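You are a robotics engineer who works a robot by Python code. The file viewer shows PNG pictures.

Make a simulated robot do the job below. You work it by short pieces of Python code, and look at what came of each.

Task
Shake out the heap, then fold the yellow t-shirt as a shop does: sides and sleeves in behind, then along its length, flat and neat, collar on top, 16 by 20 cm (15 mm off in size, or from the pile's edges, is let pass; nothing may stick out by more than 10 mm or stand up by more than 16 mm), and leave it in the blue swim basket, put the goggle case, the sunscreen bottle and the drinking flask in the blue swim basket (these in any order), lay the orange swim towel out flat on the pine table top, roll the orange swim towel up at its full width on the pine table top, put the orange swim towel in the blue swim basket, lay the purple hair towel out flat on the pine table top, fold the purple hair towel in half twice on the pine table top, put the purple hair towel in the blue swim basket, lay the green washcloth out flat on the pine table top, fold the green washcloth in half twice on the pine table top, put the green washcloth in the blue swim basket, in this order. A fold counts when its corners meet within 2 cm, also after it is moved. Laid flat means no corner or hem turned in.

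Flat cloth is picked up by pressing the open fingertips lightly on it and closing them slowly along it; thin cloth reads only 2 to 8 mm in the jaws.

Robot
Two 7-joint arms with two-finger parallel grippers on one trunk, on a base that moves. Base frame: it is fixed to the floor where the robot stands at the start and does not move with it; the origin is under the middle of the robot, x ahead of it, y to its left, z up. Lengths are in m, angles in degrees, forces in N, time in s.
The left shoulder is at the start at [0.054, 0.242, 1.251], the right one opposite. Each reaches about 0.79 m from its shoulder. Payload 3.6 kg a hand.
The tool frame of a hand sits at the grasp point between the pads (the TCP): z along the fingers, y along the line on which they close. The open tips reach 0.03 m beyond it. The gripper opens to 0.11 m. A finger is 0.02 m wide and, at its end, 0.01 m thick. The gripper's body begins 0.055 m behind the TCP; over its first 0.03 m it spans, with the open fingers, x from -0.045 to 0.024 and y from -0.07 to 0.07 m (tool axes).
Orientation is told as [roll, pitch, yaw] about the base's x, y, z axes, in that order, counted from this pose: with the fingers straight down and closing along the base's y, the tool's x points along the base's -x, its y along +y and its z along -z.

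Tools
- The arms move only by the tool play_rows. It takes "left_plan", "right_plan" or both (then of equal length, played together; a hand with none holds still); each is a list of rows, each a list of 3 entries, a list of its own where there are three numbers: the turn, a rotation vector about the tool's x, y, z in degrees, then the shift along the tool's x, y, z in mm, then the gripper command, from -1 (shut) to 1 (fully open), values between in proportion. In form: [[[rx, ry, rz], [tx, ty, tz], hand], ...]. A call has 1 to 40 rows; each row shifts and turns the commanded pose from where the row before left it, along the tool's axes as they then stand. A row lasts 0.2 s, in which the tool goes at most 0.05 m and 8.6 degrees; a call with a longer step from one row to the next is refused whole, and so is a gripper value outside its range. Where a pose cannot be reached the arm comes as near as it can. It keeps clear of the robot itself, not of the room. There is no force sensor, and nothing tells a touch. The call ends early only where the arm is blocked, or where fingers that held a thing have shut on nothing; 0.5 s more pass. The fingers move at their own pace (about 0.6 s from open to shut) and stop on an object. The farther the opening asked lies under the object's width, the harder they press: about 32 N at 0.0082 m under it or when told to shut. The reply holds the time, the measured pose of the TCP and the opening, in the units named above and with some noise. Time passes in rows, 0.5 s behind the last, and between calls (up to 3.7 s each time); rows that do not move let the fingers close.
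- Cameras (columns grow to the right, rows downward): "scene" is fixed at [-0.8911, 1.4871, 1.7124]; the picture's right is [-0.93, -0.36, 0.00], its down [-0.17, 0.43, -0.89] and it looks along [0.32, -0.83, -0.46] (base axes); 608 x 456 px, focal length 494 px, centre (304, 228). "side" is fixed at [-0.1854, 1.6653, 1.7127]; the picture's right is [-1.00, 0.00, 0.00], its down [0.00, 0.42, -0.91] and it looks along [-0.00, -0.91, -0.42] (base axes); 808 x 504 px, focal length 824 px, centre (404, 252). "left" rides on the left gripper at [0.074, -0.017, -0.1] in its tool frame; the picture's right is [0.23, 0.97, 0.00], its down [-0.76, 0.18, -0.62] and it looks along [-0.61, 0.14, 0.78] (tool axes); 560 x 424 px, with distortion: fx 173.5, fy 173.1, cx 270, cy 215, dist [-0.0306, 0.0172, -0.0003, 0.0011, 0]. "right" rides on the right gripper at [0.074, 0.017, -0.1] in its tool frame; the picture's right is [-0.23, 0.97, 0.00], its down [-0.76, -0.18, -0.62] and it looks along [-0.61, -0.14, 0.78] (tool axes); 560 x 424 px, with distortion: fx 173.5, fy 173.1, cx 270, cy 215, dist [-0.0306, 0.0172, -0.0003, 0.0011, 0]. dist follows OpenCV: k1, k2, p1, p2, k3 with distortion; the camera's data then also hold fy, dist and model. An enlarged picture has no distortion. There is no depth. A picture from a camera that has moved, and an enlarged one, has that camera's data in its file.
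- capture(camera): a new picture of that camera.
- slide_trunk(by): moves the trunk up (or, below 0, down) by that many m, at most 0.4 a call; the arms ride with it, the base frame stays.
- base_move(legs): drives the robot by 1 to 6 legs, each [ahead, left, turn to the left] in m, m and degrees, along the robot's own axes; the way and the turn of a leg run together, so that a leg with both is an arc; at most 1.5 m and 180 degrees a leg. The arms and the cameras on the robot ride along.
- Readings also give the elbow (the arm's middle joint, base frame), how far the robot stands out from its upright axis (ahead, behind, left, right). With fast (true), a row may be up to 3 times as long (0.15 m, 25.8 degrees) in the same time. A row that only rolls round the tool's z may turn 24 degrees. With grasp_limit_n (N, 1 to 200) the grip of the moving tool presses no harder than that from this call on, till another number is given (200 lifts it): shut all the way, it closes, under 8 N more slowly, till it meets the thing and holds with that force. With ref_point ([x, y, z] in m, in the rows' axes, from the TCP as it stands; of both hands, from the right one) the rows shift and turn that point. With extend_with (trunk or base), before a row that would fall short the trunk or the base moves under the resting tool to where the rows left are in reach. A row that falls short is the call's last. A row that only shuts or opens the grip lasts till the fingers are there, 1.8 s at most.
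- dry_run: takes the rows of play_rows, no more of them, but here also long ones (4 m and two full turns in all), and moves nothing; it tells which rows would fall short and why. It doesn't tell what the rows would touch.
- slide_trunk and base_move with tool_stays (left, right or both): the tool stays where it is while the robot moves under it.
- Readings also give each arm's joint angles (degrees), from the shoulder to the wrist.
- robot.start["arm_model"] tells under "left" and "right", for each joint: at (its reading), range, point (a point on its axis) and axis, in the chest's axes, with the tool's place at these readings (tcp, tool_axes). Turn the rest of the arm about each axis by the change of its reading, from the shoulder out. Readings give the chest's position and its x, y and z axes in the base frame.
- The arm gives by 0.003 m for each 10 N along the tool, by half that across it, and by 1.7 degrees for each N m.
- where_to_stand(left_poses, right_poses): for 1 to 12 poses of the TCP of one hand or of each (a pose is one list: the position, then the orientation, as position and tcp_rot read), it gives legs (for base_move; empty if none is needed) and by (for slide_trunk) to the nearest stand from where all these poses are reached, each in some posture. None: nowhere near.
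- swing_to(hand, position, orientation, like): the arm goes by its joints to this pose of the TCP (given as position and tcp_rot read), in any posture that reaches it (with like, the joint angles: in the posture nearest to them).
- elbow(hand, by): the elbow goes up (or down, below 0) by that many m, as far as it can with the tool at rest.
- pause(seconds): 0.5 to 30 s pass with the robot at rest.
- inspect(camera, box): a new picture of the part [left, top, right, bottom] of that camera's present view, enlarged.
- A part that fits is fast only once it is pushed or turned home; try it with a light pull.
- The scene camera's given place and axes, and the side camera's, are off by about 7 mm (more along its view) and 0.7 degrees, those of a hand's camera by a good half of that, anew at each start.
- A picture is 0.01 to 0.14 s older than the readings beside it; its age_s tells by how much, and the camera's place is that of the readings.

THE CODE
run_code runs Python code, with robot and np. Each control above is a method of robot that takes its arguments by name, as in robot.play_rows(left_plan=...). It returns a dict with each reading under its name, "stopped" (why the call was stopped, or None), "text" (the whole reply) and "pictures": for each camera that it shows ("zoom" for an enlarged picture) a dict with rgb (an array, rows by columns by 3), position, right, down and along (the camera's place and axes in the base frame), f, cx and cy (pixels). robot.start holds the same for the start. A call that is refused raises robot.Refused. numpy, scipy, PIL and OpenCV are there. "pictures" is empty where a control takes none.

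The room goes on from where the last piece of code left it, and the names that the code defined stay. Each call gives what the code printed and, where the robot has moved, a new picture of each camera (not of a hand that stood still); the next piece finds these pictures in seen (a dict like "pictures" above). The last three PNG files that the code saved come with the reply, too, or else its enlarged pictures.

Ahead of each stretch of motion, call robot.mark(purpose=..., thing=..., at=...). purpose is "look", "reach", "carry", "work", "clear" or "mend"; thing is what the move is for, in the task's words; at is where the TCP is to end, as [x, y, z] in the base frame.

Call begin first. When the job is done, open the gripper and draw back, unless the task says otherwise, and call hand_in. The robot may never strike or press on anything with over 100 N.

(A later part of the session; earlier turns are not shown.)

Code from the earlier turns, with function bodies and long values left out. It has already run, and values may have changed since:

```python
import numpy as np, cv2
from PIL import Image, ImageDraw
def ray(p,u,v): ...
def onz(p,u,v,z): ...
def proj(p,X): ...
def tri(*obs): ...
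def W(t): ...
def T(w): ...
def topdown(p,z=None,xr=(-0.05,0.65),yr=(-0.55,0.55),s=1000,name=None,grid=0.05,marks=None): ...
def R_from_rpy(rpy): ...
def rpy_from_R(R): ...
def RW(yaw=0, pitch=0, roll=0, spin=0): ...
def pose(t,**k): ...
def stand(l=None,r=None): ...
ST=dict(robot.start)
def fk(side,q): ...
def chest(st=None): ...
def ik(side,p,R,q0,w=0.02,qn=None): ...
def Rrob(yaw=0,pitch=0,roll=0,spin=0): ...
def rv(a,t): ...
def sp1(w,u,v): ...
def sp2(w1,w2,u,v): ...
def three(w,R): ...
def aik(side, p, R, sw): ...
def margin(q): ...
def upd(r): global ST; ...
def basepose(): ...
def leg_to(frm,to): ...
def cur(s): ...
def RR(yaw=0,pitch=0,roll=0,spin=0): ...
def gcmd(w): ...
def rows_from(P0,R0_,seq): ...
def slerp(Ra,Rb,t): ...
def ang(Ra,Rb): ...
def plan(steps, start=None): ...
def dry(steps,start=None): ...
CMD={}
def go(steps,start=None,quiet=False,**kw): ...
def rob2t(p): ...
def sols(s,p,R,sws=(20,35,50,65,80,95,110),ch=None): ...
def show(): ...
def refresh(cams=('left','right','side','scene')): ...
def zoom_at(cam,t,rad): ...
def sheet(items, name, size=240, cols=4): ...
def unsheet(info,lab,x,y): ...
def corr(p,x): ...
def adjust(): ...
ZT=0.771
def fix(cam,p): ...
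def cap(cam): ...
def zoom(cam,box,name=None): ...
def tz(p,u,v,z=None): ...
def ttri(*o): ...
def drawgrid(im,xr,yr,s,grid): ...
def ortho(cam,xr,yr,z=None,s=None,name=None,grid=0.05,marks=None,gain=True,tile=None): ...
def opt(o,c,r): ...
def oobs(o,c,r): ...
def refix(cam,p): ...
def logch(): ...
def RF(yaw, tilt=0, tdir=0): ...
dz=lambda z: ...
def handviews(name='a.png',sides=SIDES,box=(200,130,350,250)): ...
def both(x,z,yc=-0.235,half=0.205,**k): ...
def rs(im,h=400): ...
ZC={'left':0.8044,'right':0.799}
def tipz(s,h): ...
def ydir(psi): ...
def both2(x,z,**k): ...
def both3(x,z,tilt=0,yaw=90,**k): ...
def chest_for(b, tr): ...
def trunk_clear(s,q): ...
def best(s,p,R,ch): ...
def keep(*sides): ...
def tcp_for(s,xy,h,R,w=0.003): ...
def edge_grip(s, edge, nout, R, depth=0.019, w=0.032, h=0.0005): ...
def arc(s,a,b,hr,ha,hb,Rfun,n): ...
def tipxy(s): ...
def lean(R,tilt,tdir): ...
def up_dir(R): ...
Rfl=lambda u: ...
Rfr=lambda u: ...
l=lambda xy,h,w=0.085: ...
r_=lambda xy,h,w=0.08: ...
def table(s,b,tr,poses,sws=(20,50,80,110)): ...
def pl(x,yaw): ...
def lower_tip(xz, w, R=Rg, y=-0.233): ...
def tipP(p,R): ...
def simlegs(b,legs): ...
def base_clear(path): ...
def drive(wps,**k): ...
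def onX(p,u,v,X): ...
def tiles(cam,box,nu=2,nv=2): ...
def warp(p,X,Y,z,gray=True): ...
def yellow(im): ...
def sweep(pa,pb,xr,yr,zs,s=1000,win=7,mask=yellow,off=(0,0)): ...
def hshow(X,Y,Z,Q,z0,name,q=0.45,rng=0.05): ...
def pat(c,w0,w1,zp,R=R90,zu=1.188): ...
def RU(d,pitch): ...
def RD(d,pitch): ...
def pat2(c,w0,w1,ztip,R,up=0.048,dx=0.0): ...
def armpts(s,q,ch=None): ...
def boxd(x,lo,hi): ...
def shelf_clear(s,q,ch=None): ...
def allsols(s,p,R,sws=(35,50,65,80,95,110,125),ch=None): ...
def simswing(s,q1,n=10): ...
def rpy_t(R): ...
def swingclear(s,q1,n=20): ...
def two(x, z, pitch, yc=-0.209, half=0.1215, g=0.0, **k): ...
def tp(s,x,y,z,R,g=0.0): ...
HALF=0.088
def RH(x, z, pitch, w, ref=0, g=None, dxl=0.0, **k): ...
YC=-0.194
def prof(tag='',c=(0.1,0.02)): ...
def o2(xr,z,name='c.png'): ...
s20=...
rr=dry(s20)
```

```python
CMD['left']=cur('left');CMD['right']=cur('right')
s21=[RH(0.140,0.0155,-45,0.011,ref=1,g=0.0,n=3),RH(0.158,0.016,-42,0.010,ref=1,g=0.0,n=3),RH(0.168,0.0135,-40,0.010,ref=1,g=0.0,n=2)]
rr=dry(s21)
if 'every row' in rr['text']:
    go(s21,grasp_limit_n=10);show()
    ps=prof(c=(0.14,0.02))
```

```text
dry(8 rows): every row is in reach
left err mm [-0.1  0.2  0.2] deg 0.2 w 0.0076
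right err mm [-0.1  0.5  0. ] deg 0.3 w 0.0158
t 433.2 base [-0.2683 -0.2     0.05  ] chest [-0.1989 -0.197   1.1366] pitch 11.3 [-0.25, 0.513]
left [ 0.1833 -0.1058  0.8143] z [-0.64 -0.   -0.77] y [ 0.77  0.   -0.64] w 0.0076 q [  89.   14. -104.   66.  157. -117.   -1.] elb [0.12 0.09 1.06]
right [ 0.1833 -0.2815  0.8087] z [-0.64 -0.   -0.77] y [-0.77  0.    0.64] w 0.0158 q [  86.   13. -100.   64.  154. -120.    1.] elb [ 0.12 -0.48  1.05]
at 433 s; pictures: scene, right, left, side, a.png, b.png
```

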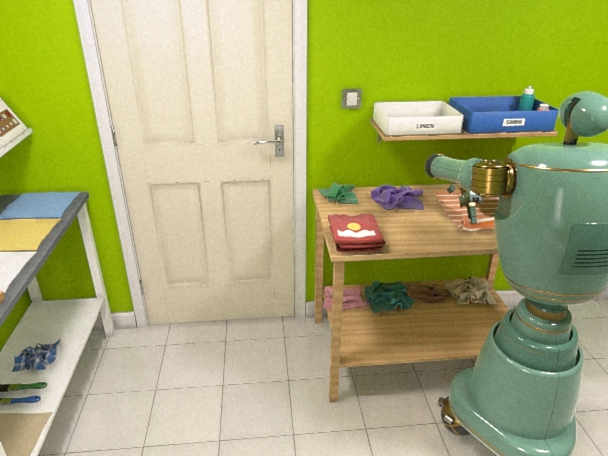

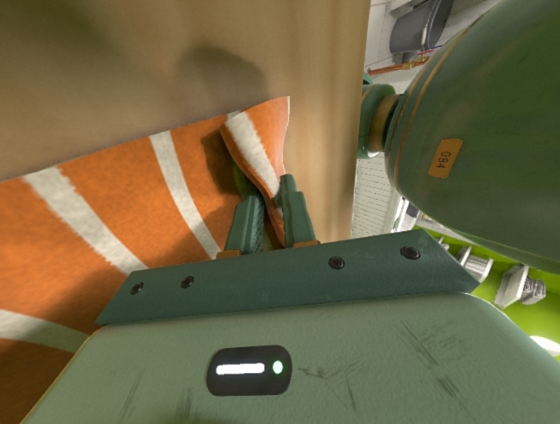

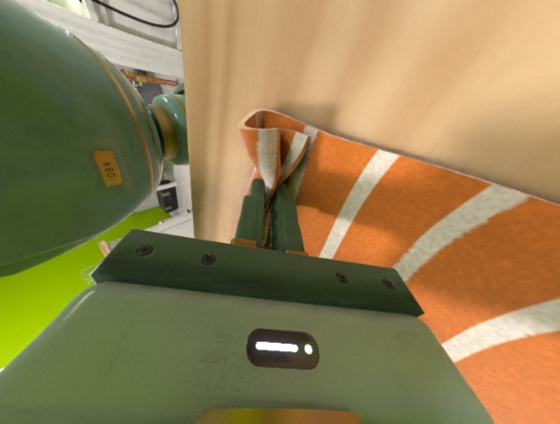

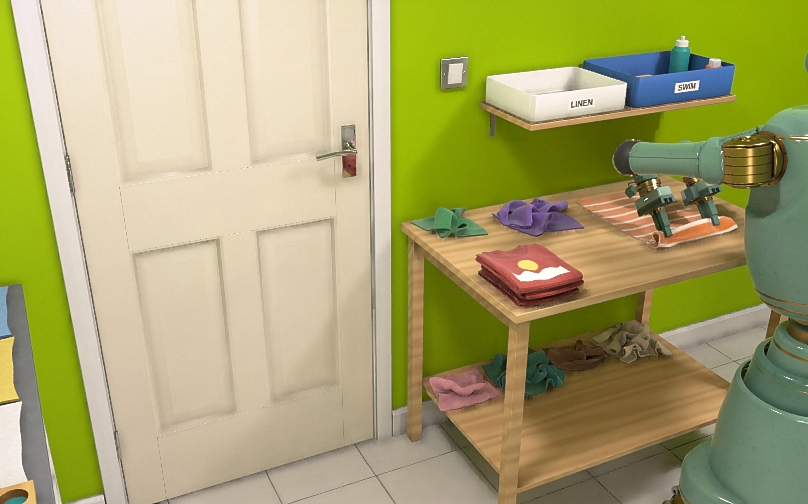

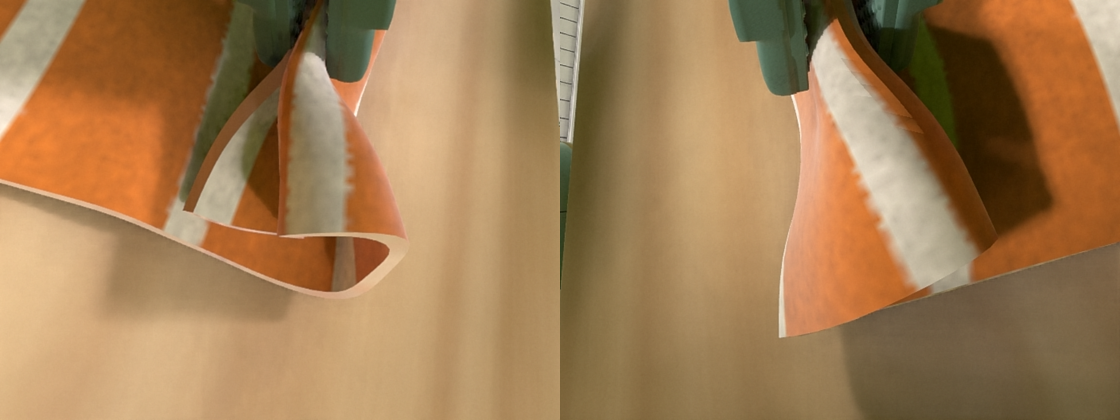

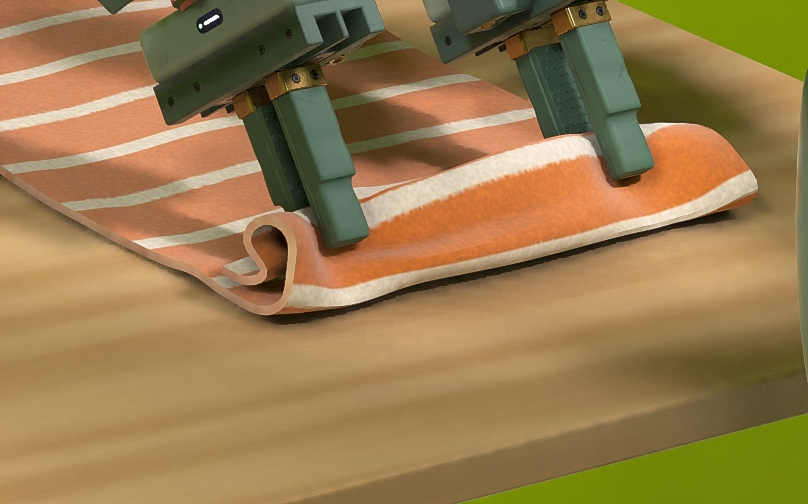

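```python
s22=[RH(0.169,0.0125,-38,0.026,ref=1,n=3,slow=True),RH(0.190,0.0105,-28,0.028,ref=1,n=2),RH(0.212,0.010,-20,0.028,ref=1,n=2),RH(0.214,0.055,-8,0.045,ref=1,n=2)]
go(s22,start=keep(),grasp_limit_n=200);show()
ps=prof(c=(0.15,0.02));o2((0.08,0.28),0.015)
```

```text
left err mm [-0.2  0.4  0.1] deg 0.3 w 0.0446
right err mm [ 0.  -0.4  0.3] deg 0.2 w 0.0454
t 435.5 base [-0.2683 -0.2     0.05  ] chest [-0.1988 -0.1971  1.1365] pitch 11.4 [-0.25, 0.513]
left [ 0.1957 -0.1056  0.8623] z [-0.14  0.   -0.99] y [ 0.99  0.   -0.14] w 0.0446 q [  98.   26. -100.   99.  122.  -97.   12.] elb [0.11 0.16 1.11]
right [ 0.1959 -0.2824  0.8571] z [-0.14  0.   -0.99] y [-0.99 -0.    0.14] w 0.0454 q [  94.   25.  -96.   98.  121. -101.   14.] elb [ 0.11 -0.55  1.09]
None left scale 3000 cam at [ 0.192 -0.029  0.959]
None right scale 3000 cam at [ 0.195 -0.353  0.956]
at 436 s; pictures: scene, right, left, side, a.png, b.png, c.png
```

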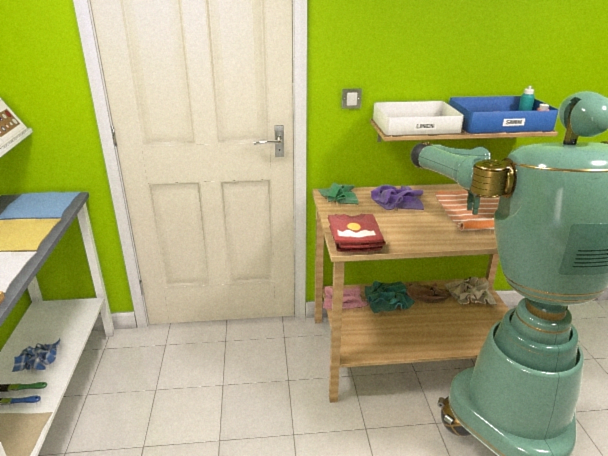

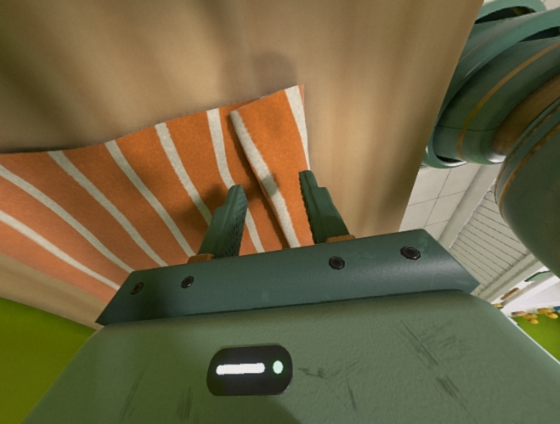

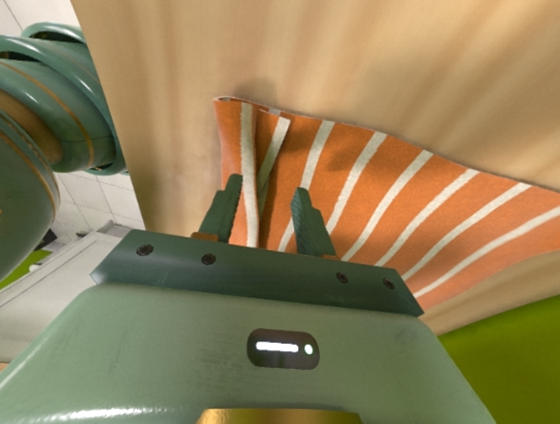

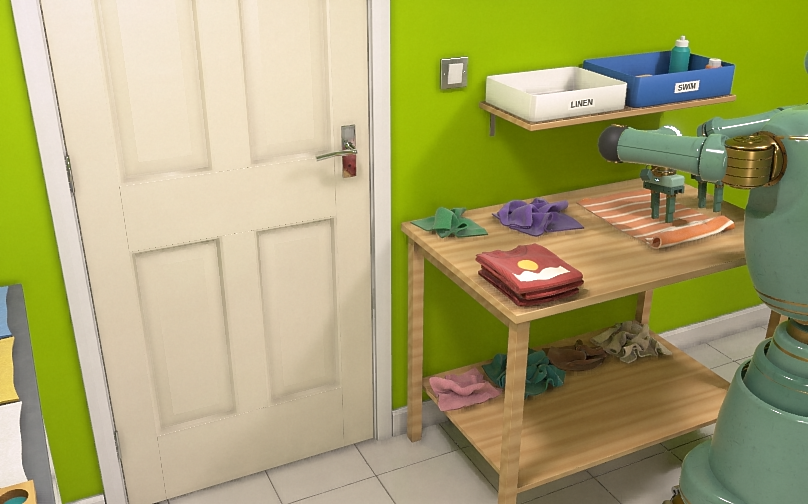

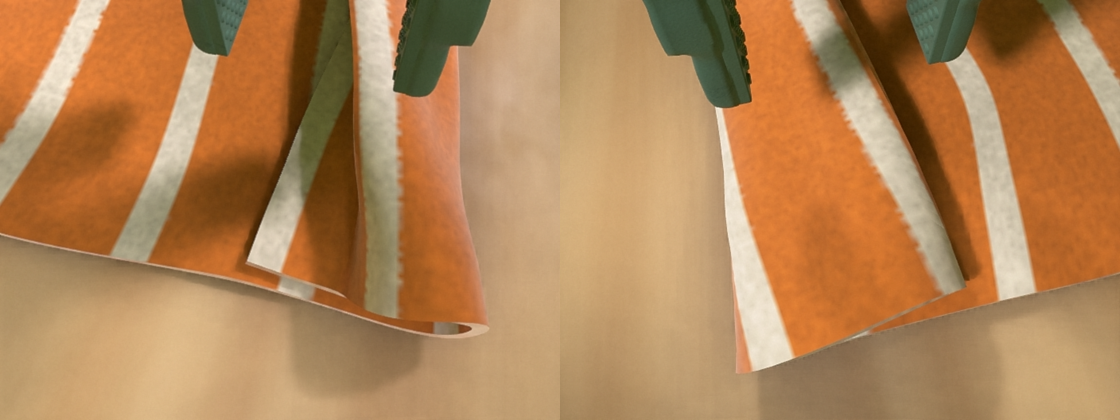

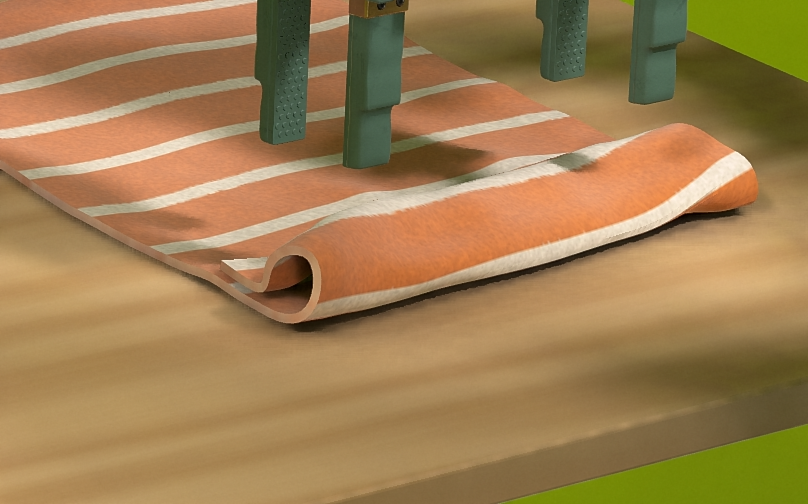

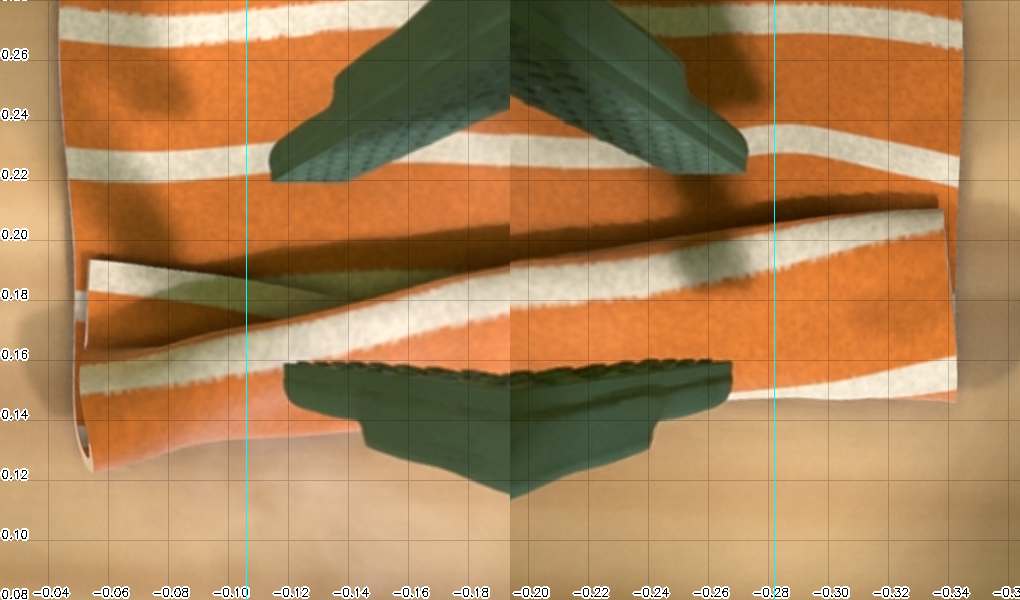

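```python
def HH(s,x,z,pitch,w,ref=0,g=None,y=None):
    yaw,sg=(-90,1) if s=='left' else (90,-1)
    R=RF(yaw,pitch,0);f=np.array([np.cos(np.radians(pitch)),0,np.sin(np.radians(pitch))])
    return (np.array([x,YC+sg*HALF if y is None else y,ZC[s]-0.03+z])-R[:,2]*0.03-f*ref*w/2,R,w if g is None else g)
def B2(L,Rr,**k): return dict(left=HH('left',*L),right=HH('right',*Rr),**k)
yl,yr=-0.085,-0.29
s23=[B2((0.114,0.048,0,0.002,0,0.002,yl),(0.152,0.045,0,0.002,0,0.002,yr),v=0.035),
     B2((0.116,0.021,0,0.002,0,0.002,yl),(0.155,0.0145,0,0.002,0,0.002,yr),n=2),
     B2((0.205,0.017,0,0.002,0,0.002,yl),(0.205,0.0145,0,0.002,0,0.002,yr),n=7)]
go(s23)
ps=prof(c=(0.17,0.02))
```

```text
left err mm [-0.3 -0.2  0. ] deg 0.4 w 0.0
right err mm [-0.3  0.5 -0.4] deg 0.5 w 0.0
at 439 s; pictures: scene, right, left, side, a.png, b.png
```

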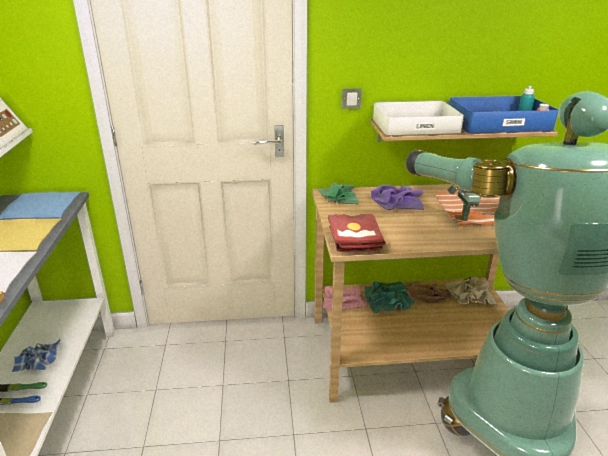

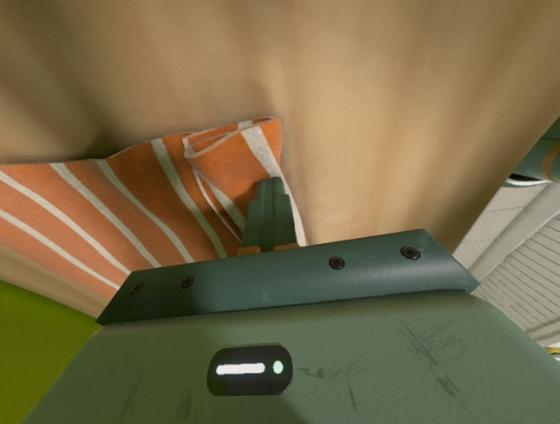

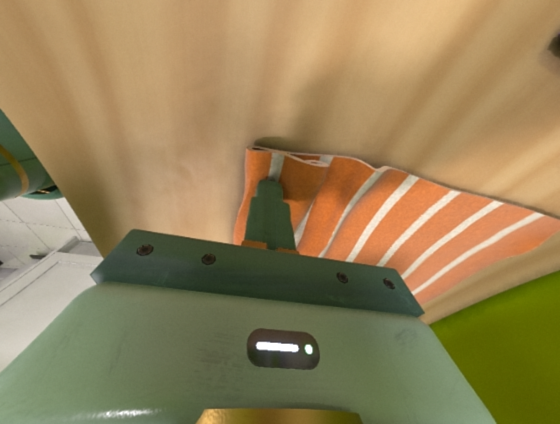

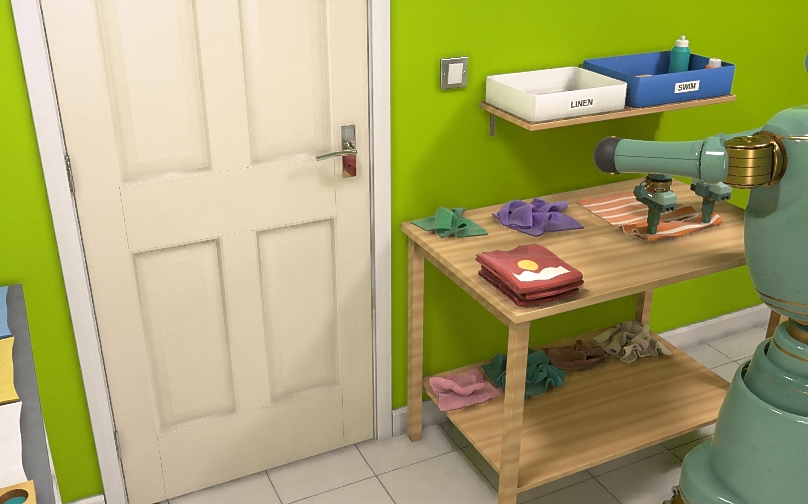

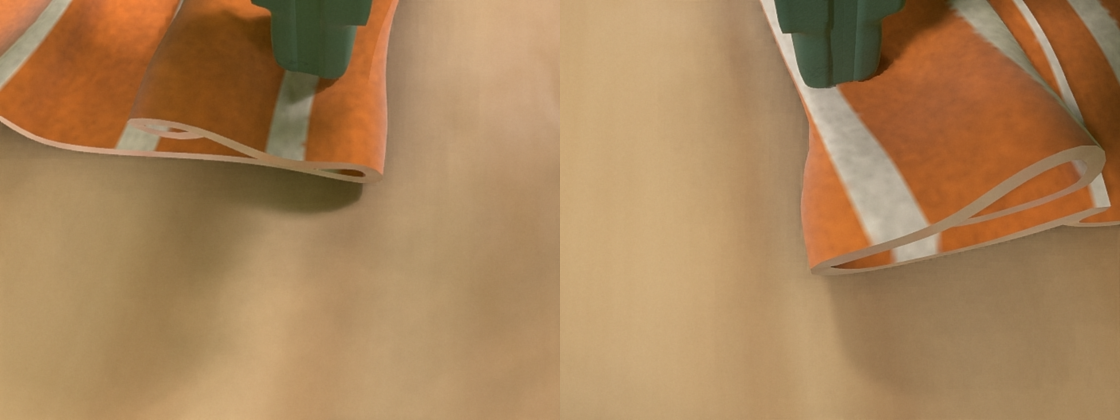

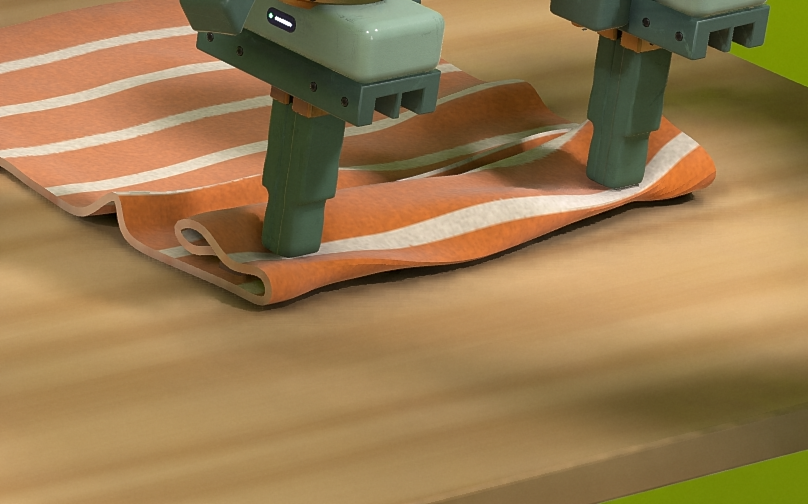

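```python
robot.mark(purpose='mend',thing='orange swim towel',at=W([0.14,YC-HALF,0.82]).tolist())
s24=[B2((0.135,0.014,0,0.002,0,0.002,yl),(0.14,0.0125,0,0.002,0,0.002,yr),n=6),
     B2((0.14,0.05,0,0.002,0,0.002,yl),(0.145,0.05,0,0.002,0,0.002,yr),n=2)]
go(s24,start=keep())
ps=prof(c=(0.16,0.02));o2((0.06,0.30),0.012)
```

```text
left err mm [-0.5  0.   0. ] deg 0.3 w 0.0
right err mm [0.2 0.4 0.4] deg 0.4 w 0.0
None left scale 3000 cam at [ 0.123 -0.008  0.949]
None right scale 3000 cam at [ 0.132 -0.359  0.947]
at 441 s; pictures: scene, right, left, side, a.png, b.png, c.png
```

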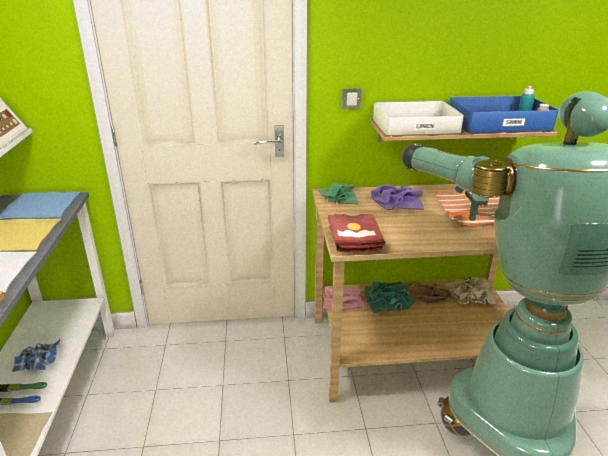

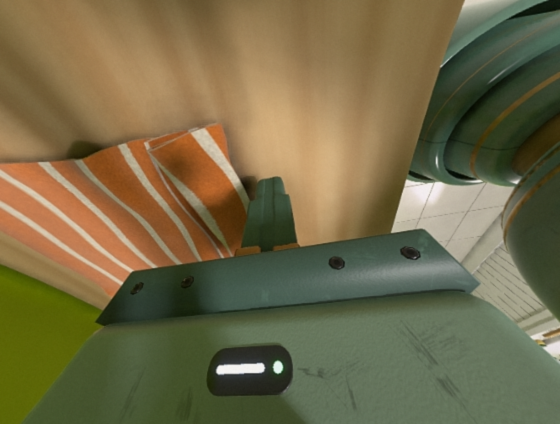

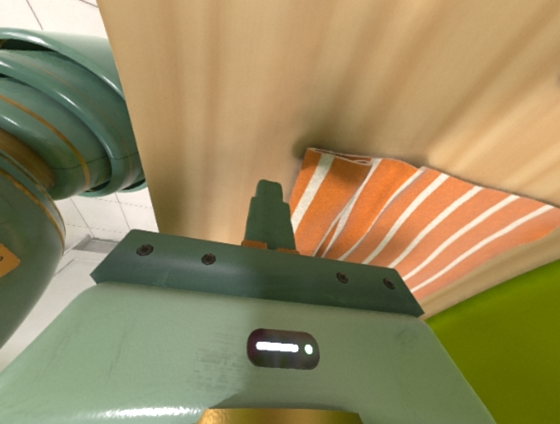

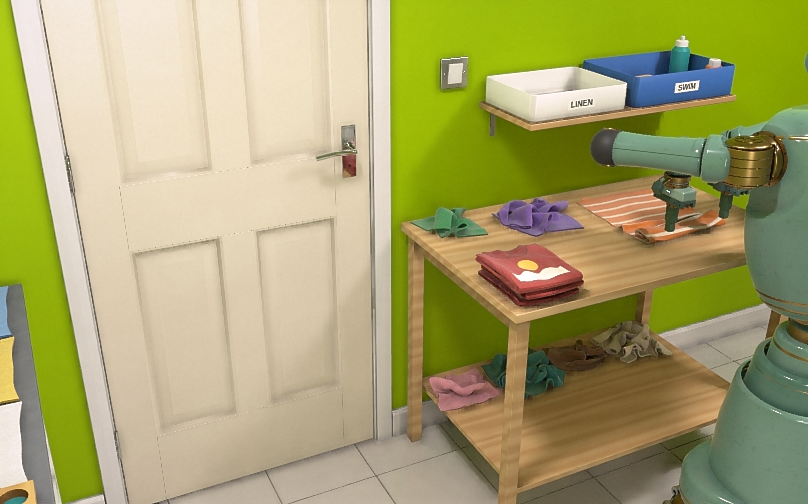

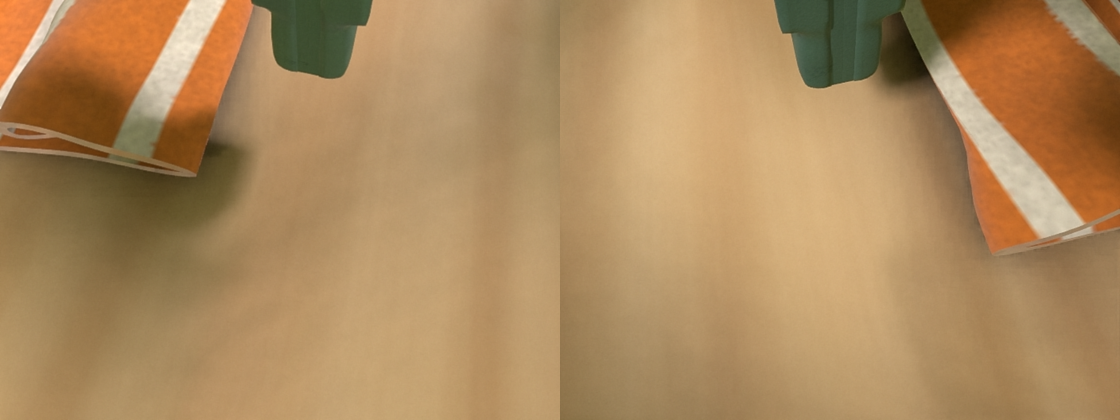

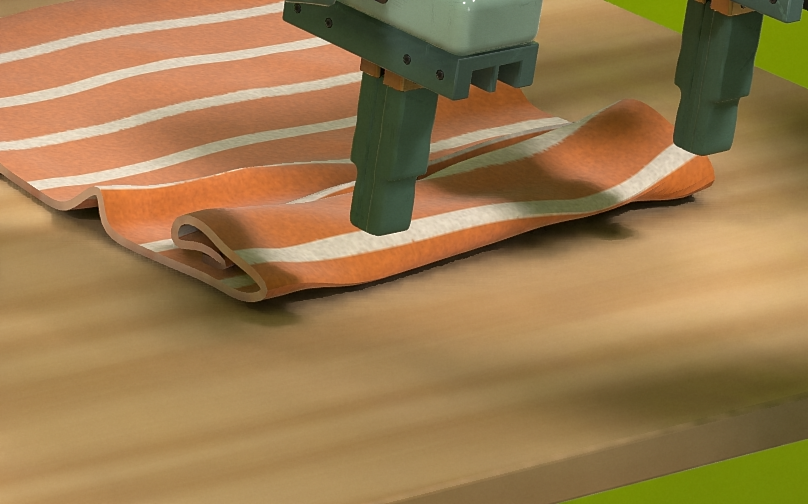

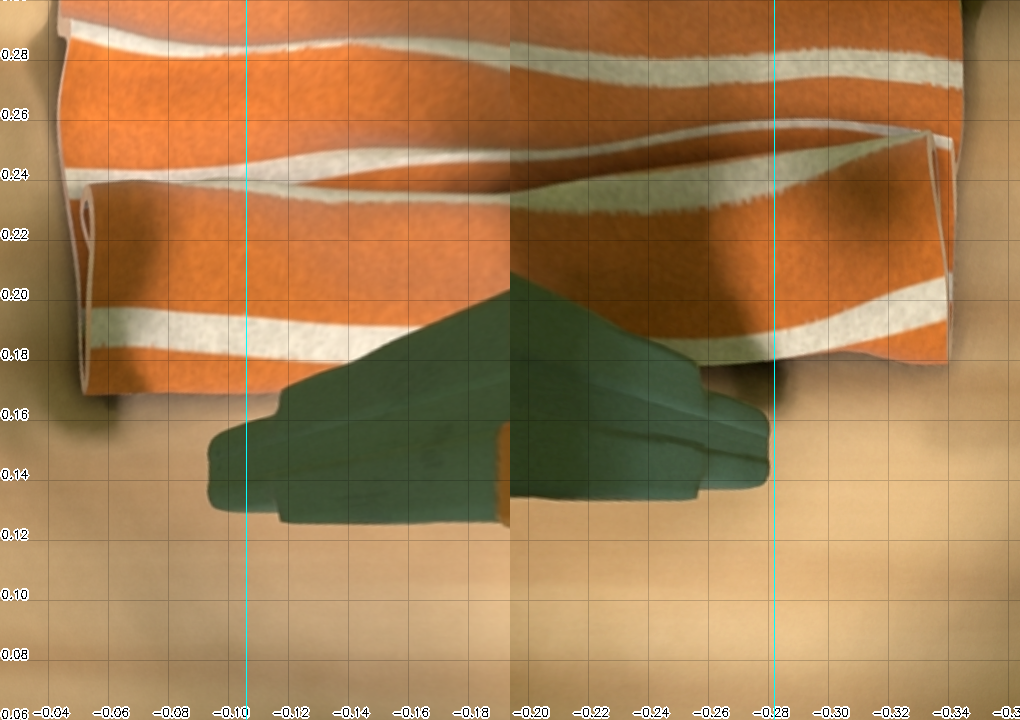

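```python
robot.mark(purpose='work',thing='orange swim towel',at=W([0.19,YC-HALF,0.805]).tolist())
yl,yr=YC+0.086,YC-0.086
s25=[B2((0.252,0.048,3,0.092,1,None,yl),(0.266,0.048,3,0.096,1,None,yr),n=3),
     B2((0.252,0.007,3,0.092,1,None,yl),(0.266,0.007,3,0.096,1,None,yr),v=0.015),
     B2((0.196,0.0065,8,0.03,1,None,yl),(0.205,0.0065,8,0.03,1,None,yr),n=9,slow=True)]
go(s25[:2]);ps=prof(c=(0.2,0.02));Image.open('b.png').save('c.png')
go(s25[2:],start=keep())
ps=prof(c=(0.19,0.02))
```

```text
left err mm [ 0.5 -0.2 -0.5] deg 0.2 w 0.0922
right err mm [-0.   0.4 -0.2] deg 0.1 w 0.0965
left err mm [ 0.8 -0.  -0.5] deg 0.2 w 0.0292
right err mm [ 0.1  0.3 -0. ] deg 0.1 w 0.0292
at 445 s; pictures: scene, right, left, side, c.png, a.png, b.png
```

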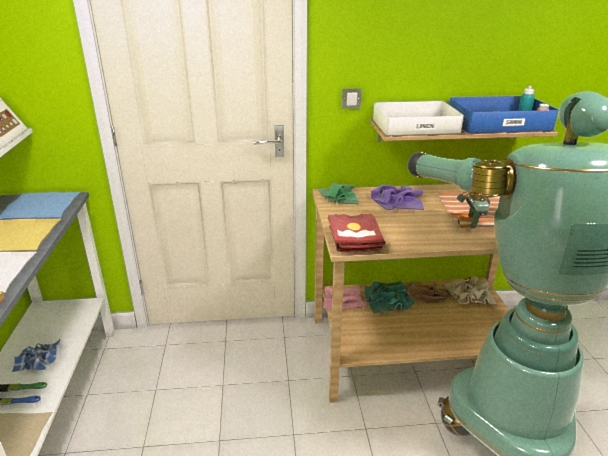

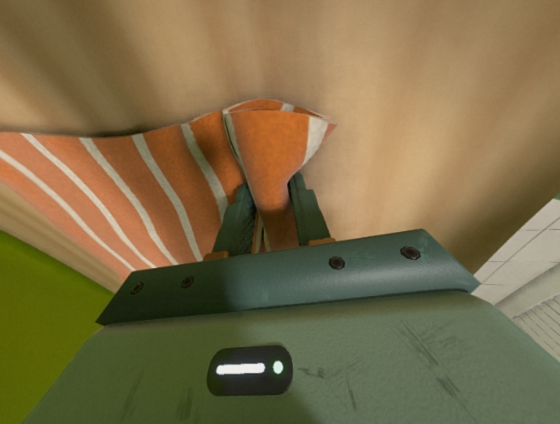

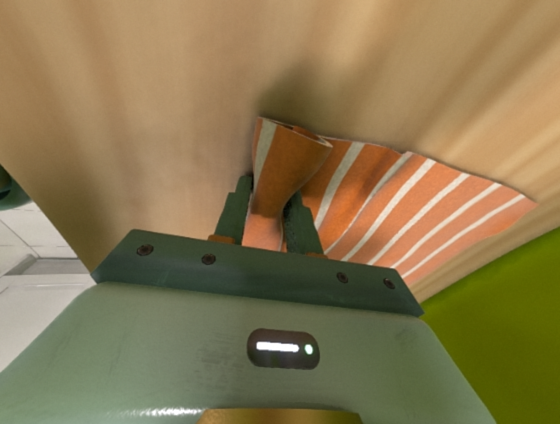

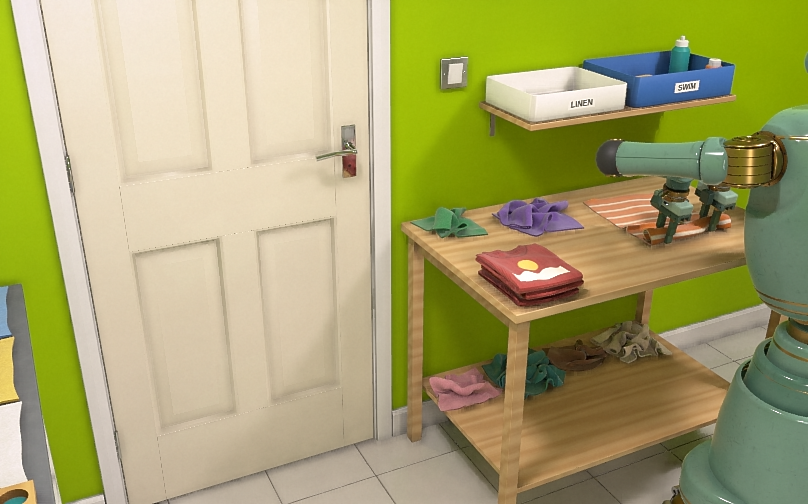

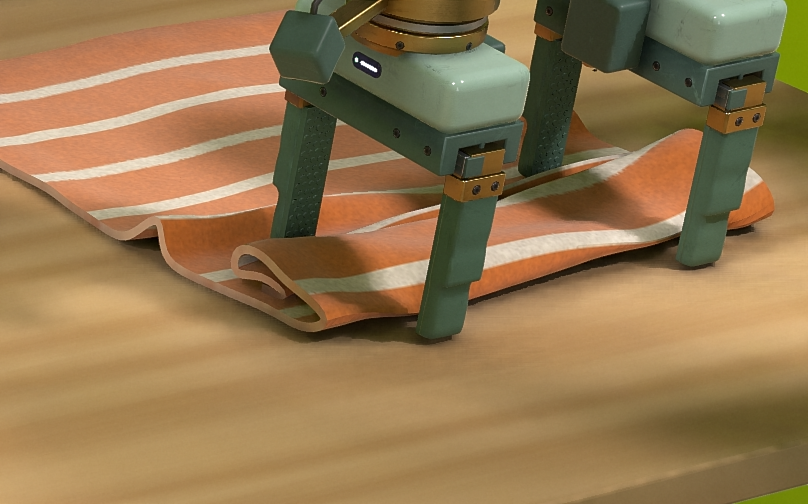

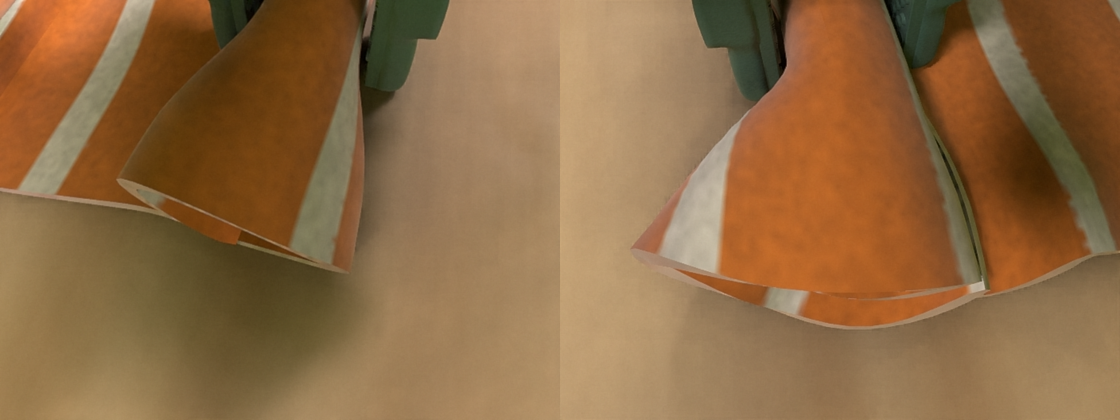

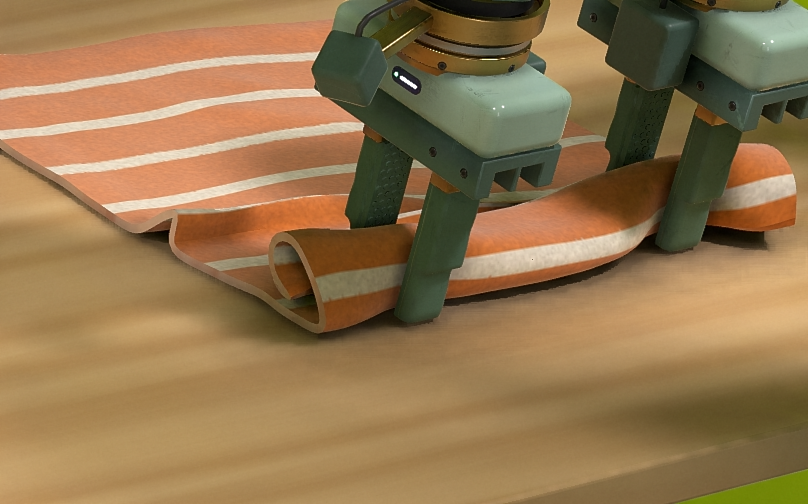

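```python
s26=[B2((0.199,0.024,0,0.03,1,None,yl),(0.205,0.025,0,0.03,1,None,yr),n=3),
     B2((0.187,0.024,0,0.005,0,0.0,yl),(0.190,0.025,0,0.005,0,0.0,yr),n=5,slow=True),
     B2((0.186,0.027,0,0.005,0,0.0,yl),(0.189,0.028,0,0.005,0,0.0,yr),n=2)]
go(s26,start=keep(),grasp_limit_n=15)
ps=prof(c=(0.19,0.03));Image.open('b.png').save('c.png')
if min(ST['left_gripper_width'],ST['right_gripper_width'])>0.002:
    go([B2((0.155,0.065,0,0.005,0,0.0,yl),(0.157,0.065,0,0.005,0,0.0,yr),n=3),B2((0.085,0.085,0,0.005,0,0.0,yl),(0.085,0.085,0,0.005,0,0.0,yr),n=4)],start=keep())
    ps=prof(c=(0.15,0.04))
```

```text
left err mm [ 0.8  0.1 -0.5] deg 0.2 w 0.014
right err mm [-0.7  0.3 -0.2] deg 0.4 w 0.0126
left err mm [ 0.7  0.1 -0.4] deg 0.3 w 0.014
right err mm [-1.3 -0.3 -0.5] deg 0.4 w 0.0126
at 451 s; pictures: scene, right, left, side, c.png, a.png, b.png
```

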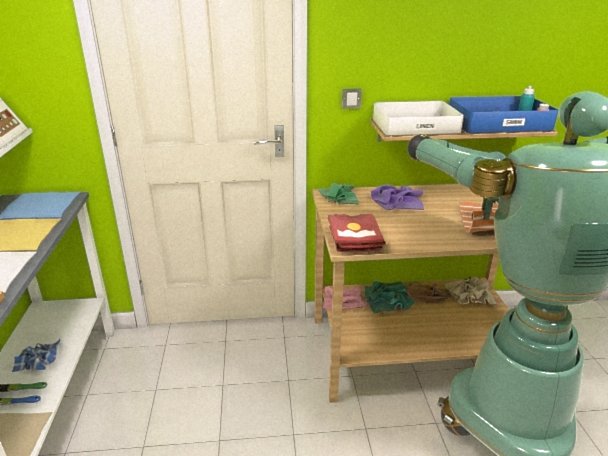

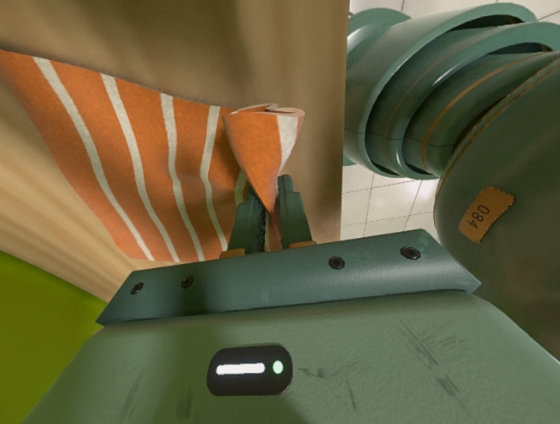

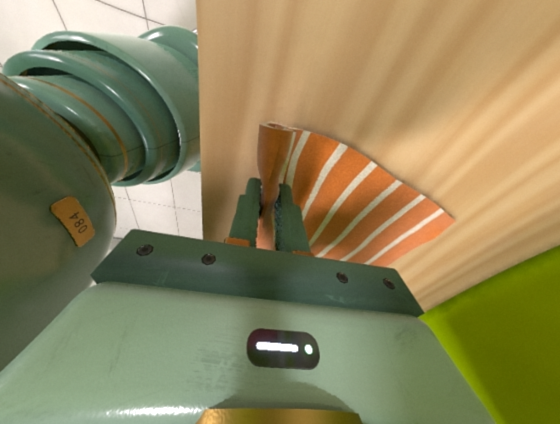

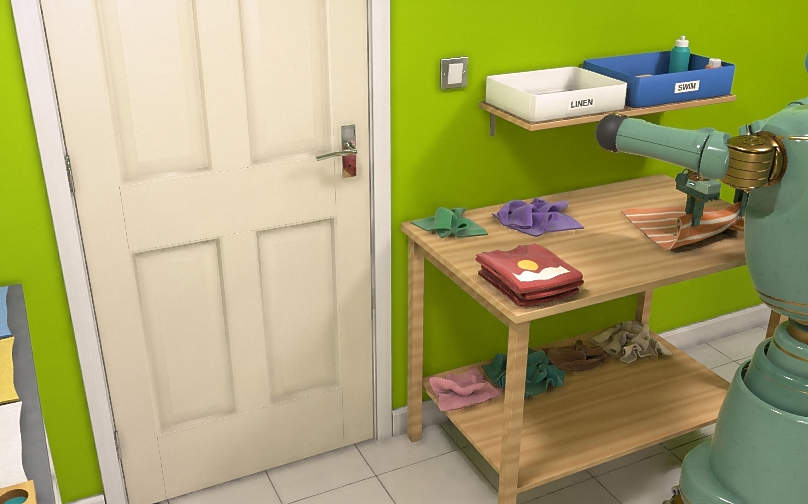

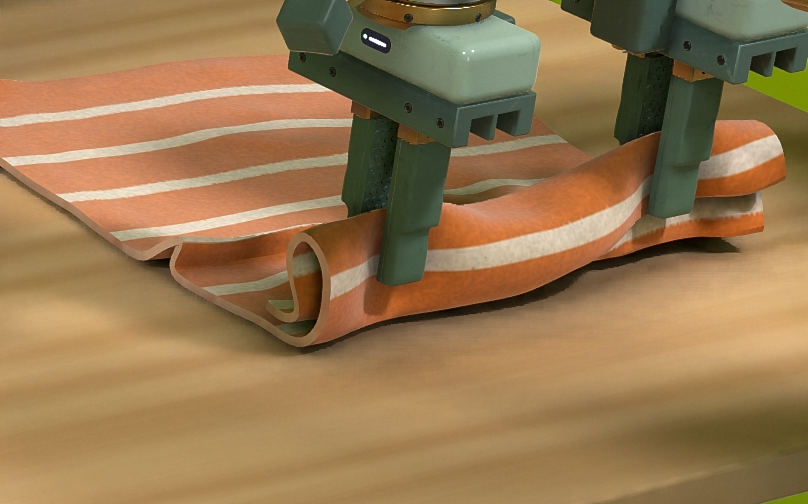

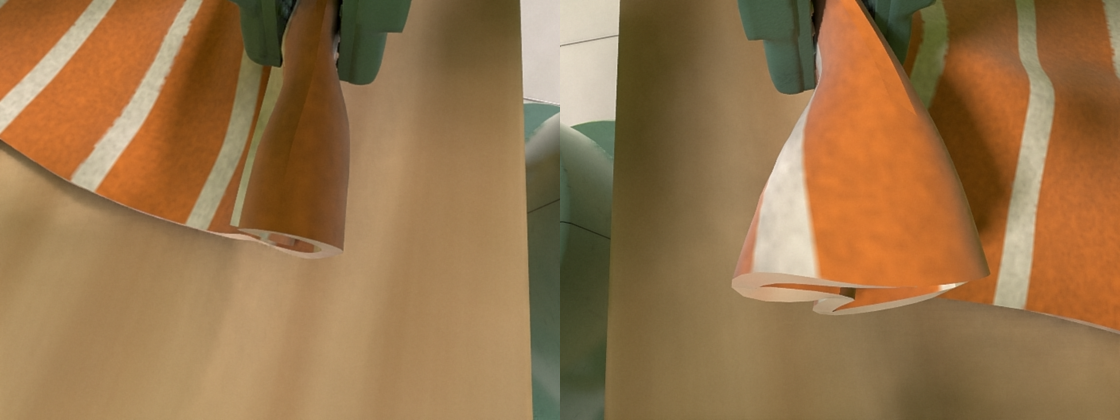

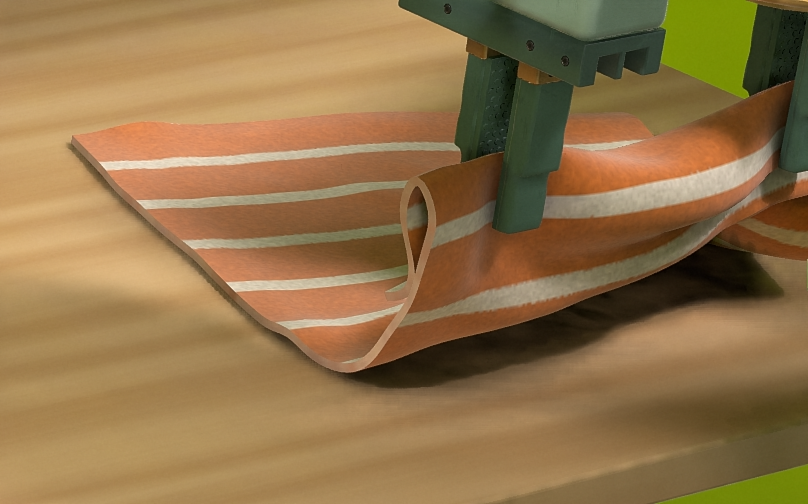

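```python
robot.mark(purpose='mend',thing='orange swim towel',at=W([0.08,YC-HALF,0.90]).tolist())
s27=[B2((0.055,0.07,5,0.005,0,0.0,yl),(0.055,0.07,5,0.005,0,0.0,yr),n=2),
     B2((0.05,0.075,5,0.06,0,None,yl),(0.05,0.075,5,0.06,0,None,yr),n=2),
     B2((0.09,0.12,3,0.06,0,None,yl),(0.09,0.12,3,0.06,0,None,yr),n=2)]
rr=dry(s27)
if 'every row' in rr['text']:
    go(s27,start=keep(),grasp_limit_n=200)
    ps=prof(c=(0.10,0.02));o2((-0.02,0.26),0.008)
```

```text
dry(6 rows): every row is in reach
left err mm [ 0.1 -0.5  0. ] deg 0.1 w 0.0598
right err mm [-1.2  0.1 -0.5] deg 0.6 w 0.0601
None left scale 3000 cam at [ 0.066 -0.032  1.019]
None right scale 3000 cam at [ 0.067 -0.351  1.015]
at 453 s; pictures: scene, right, left, side, a.png, b.png, c.png
```

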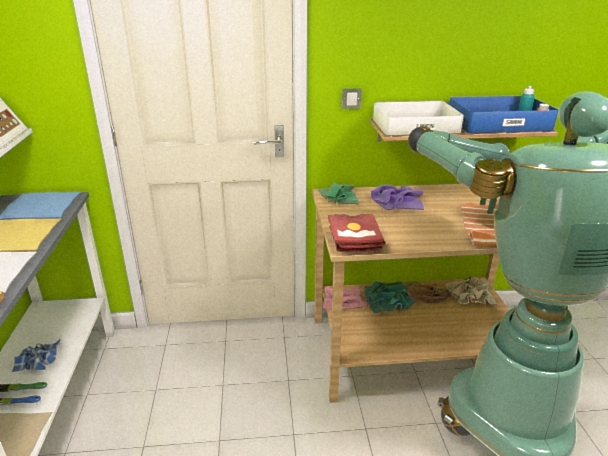

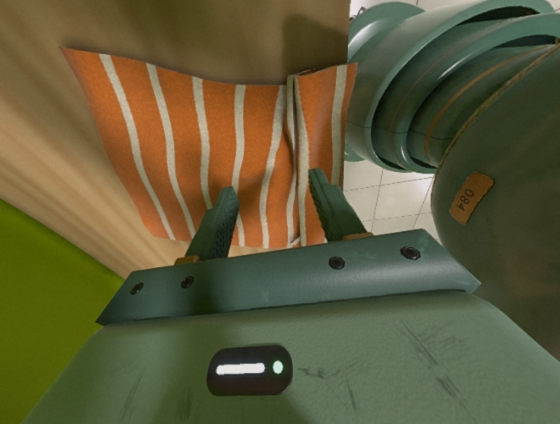

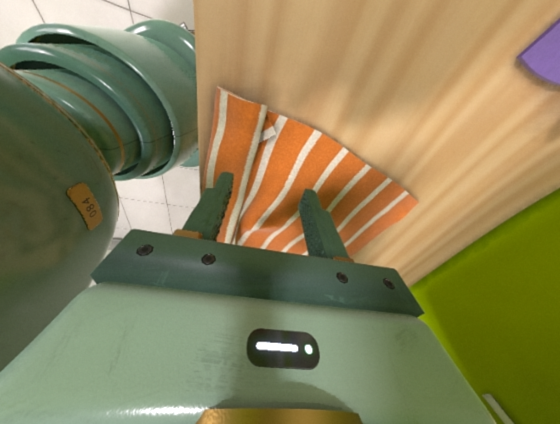

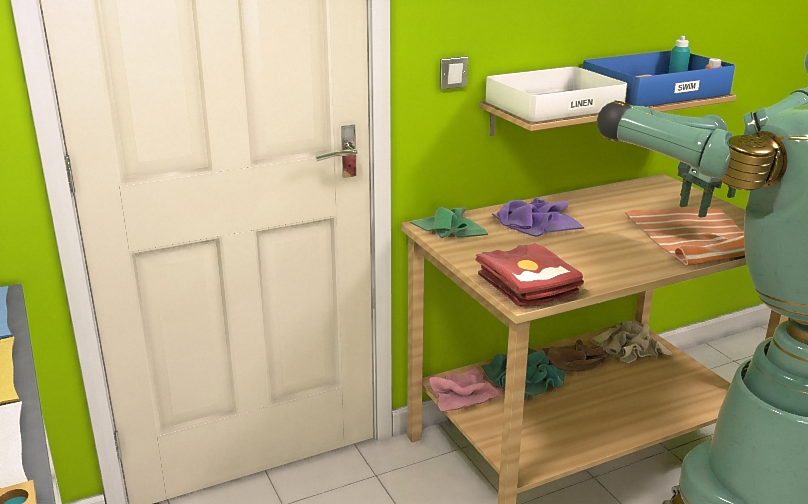

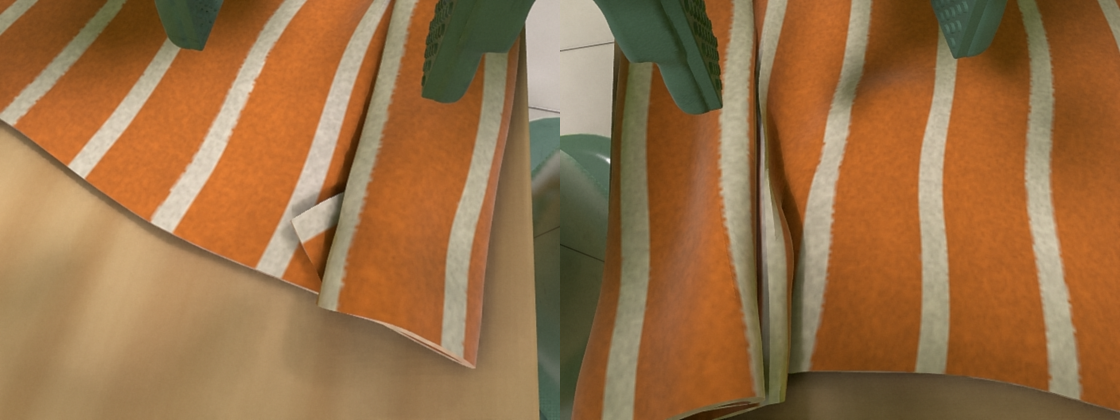

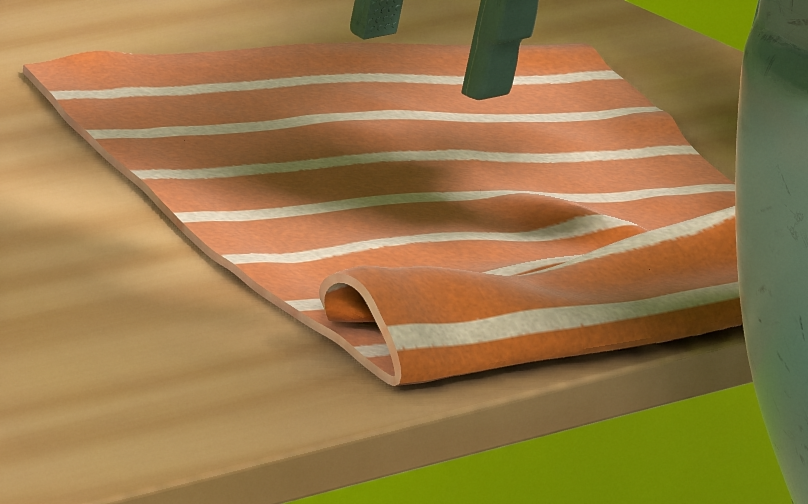

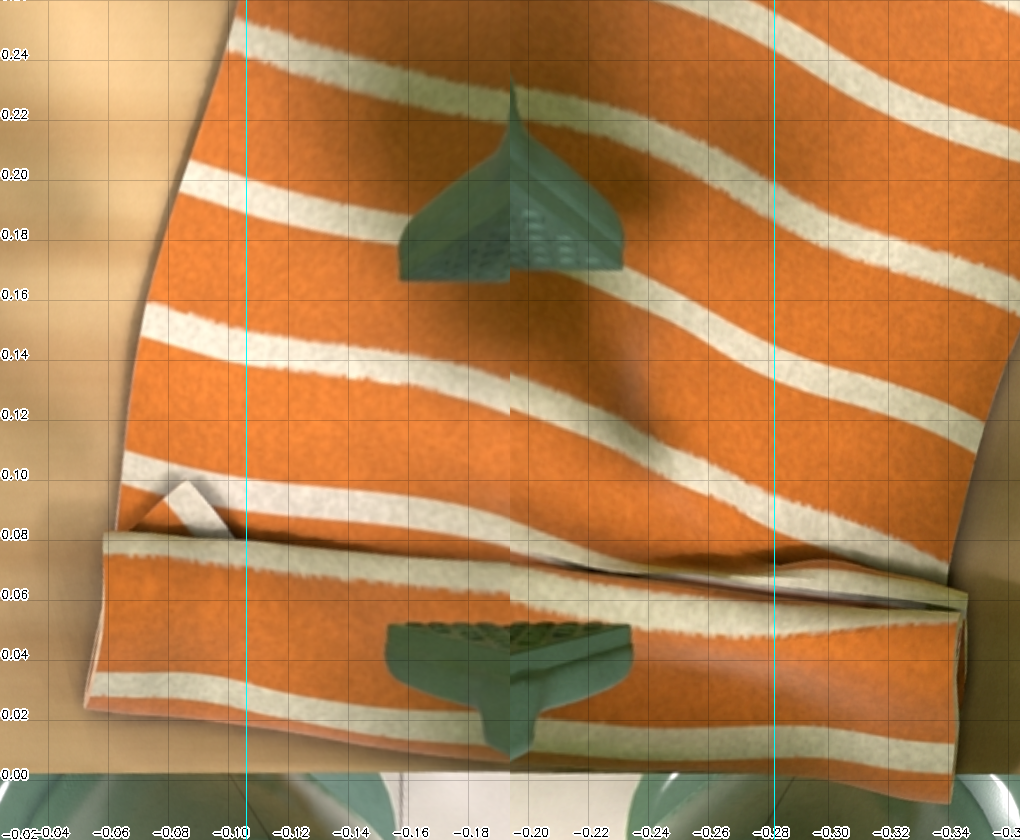

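```python
a=ortho('left',(0.18,0.42),(-0.30,-0.05),name='a.png',grid=0.02)
b=ortho('right',(0.18,0.42),(-0.50,-0.25),name='b.png',grid=0.02)
```

```text
a.png left scale 3300 cam at [ 0.066 -0.032  1.019]
b.png right scale 3300 cam at [ 0.067 -0.351  1.015]
at 453 s; pictures: a.png, b.png
```

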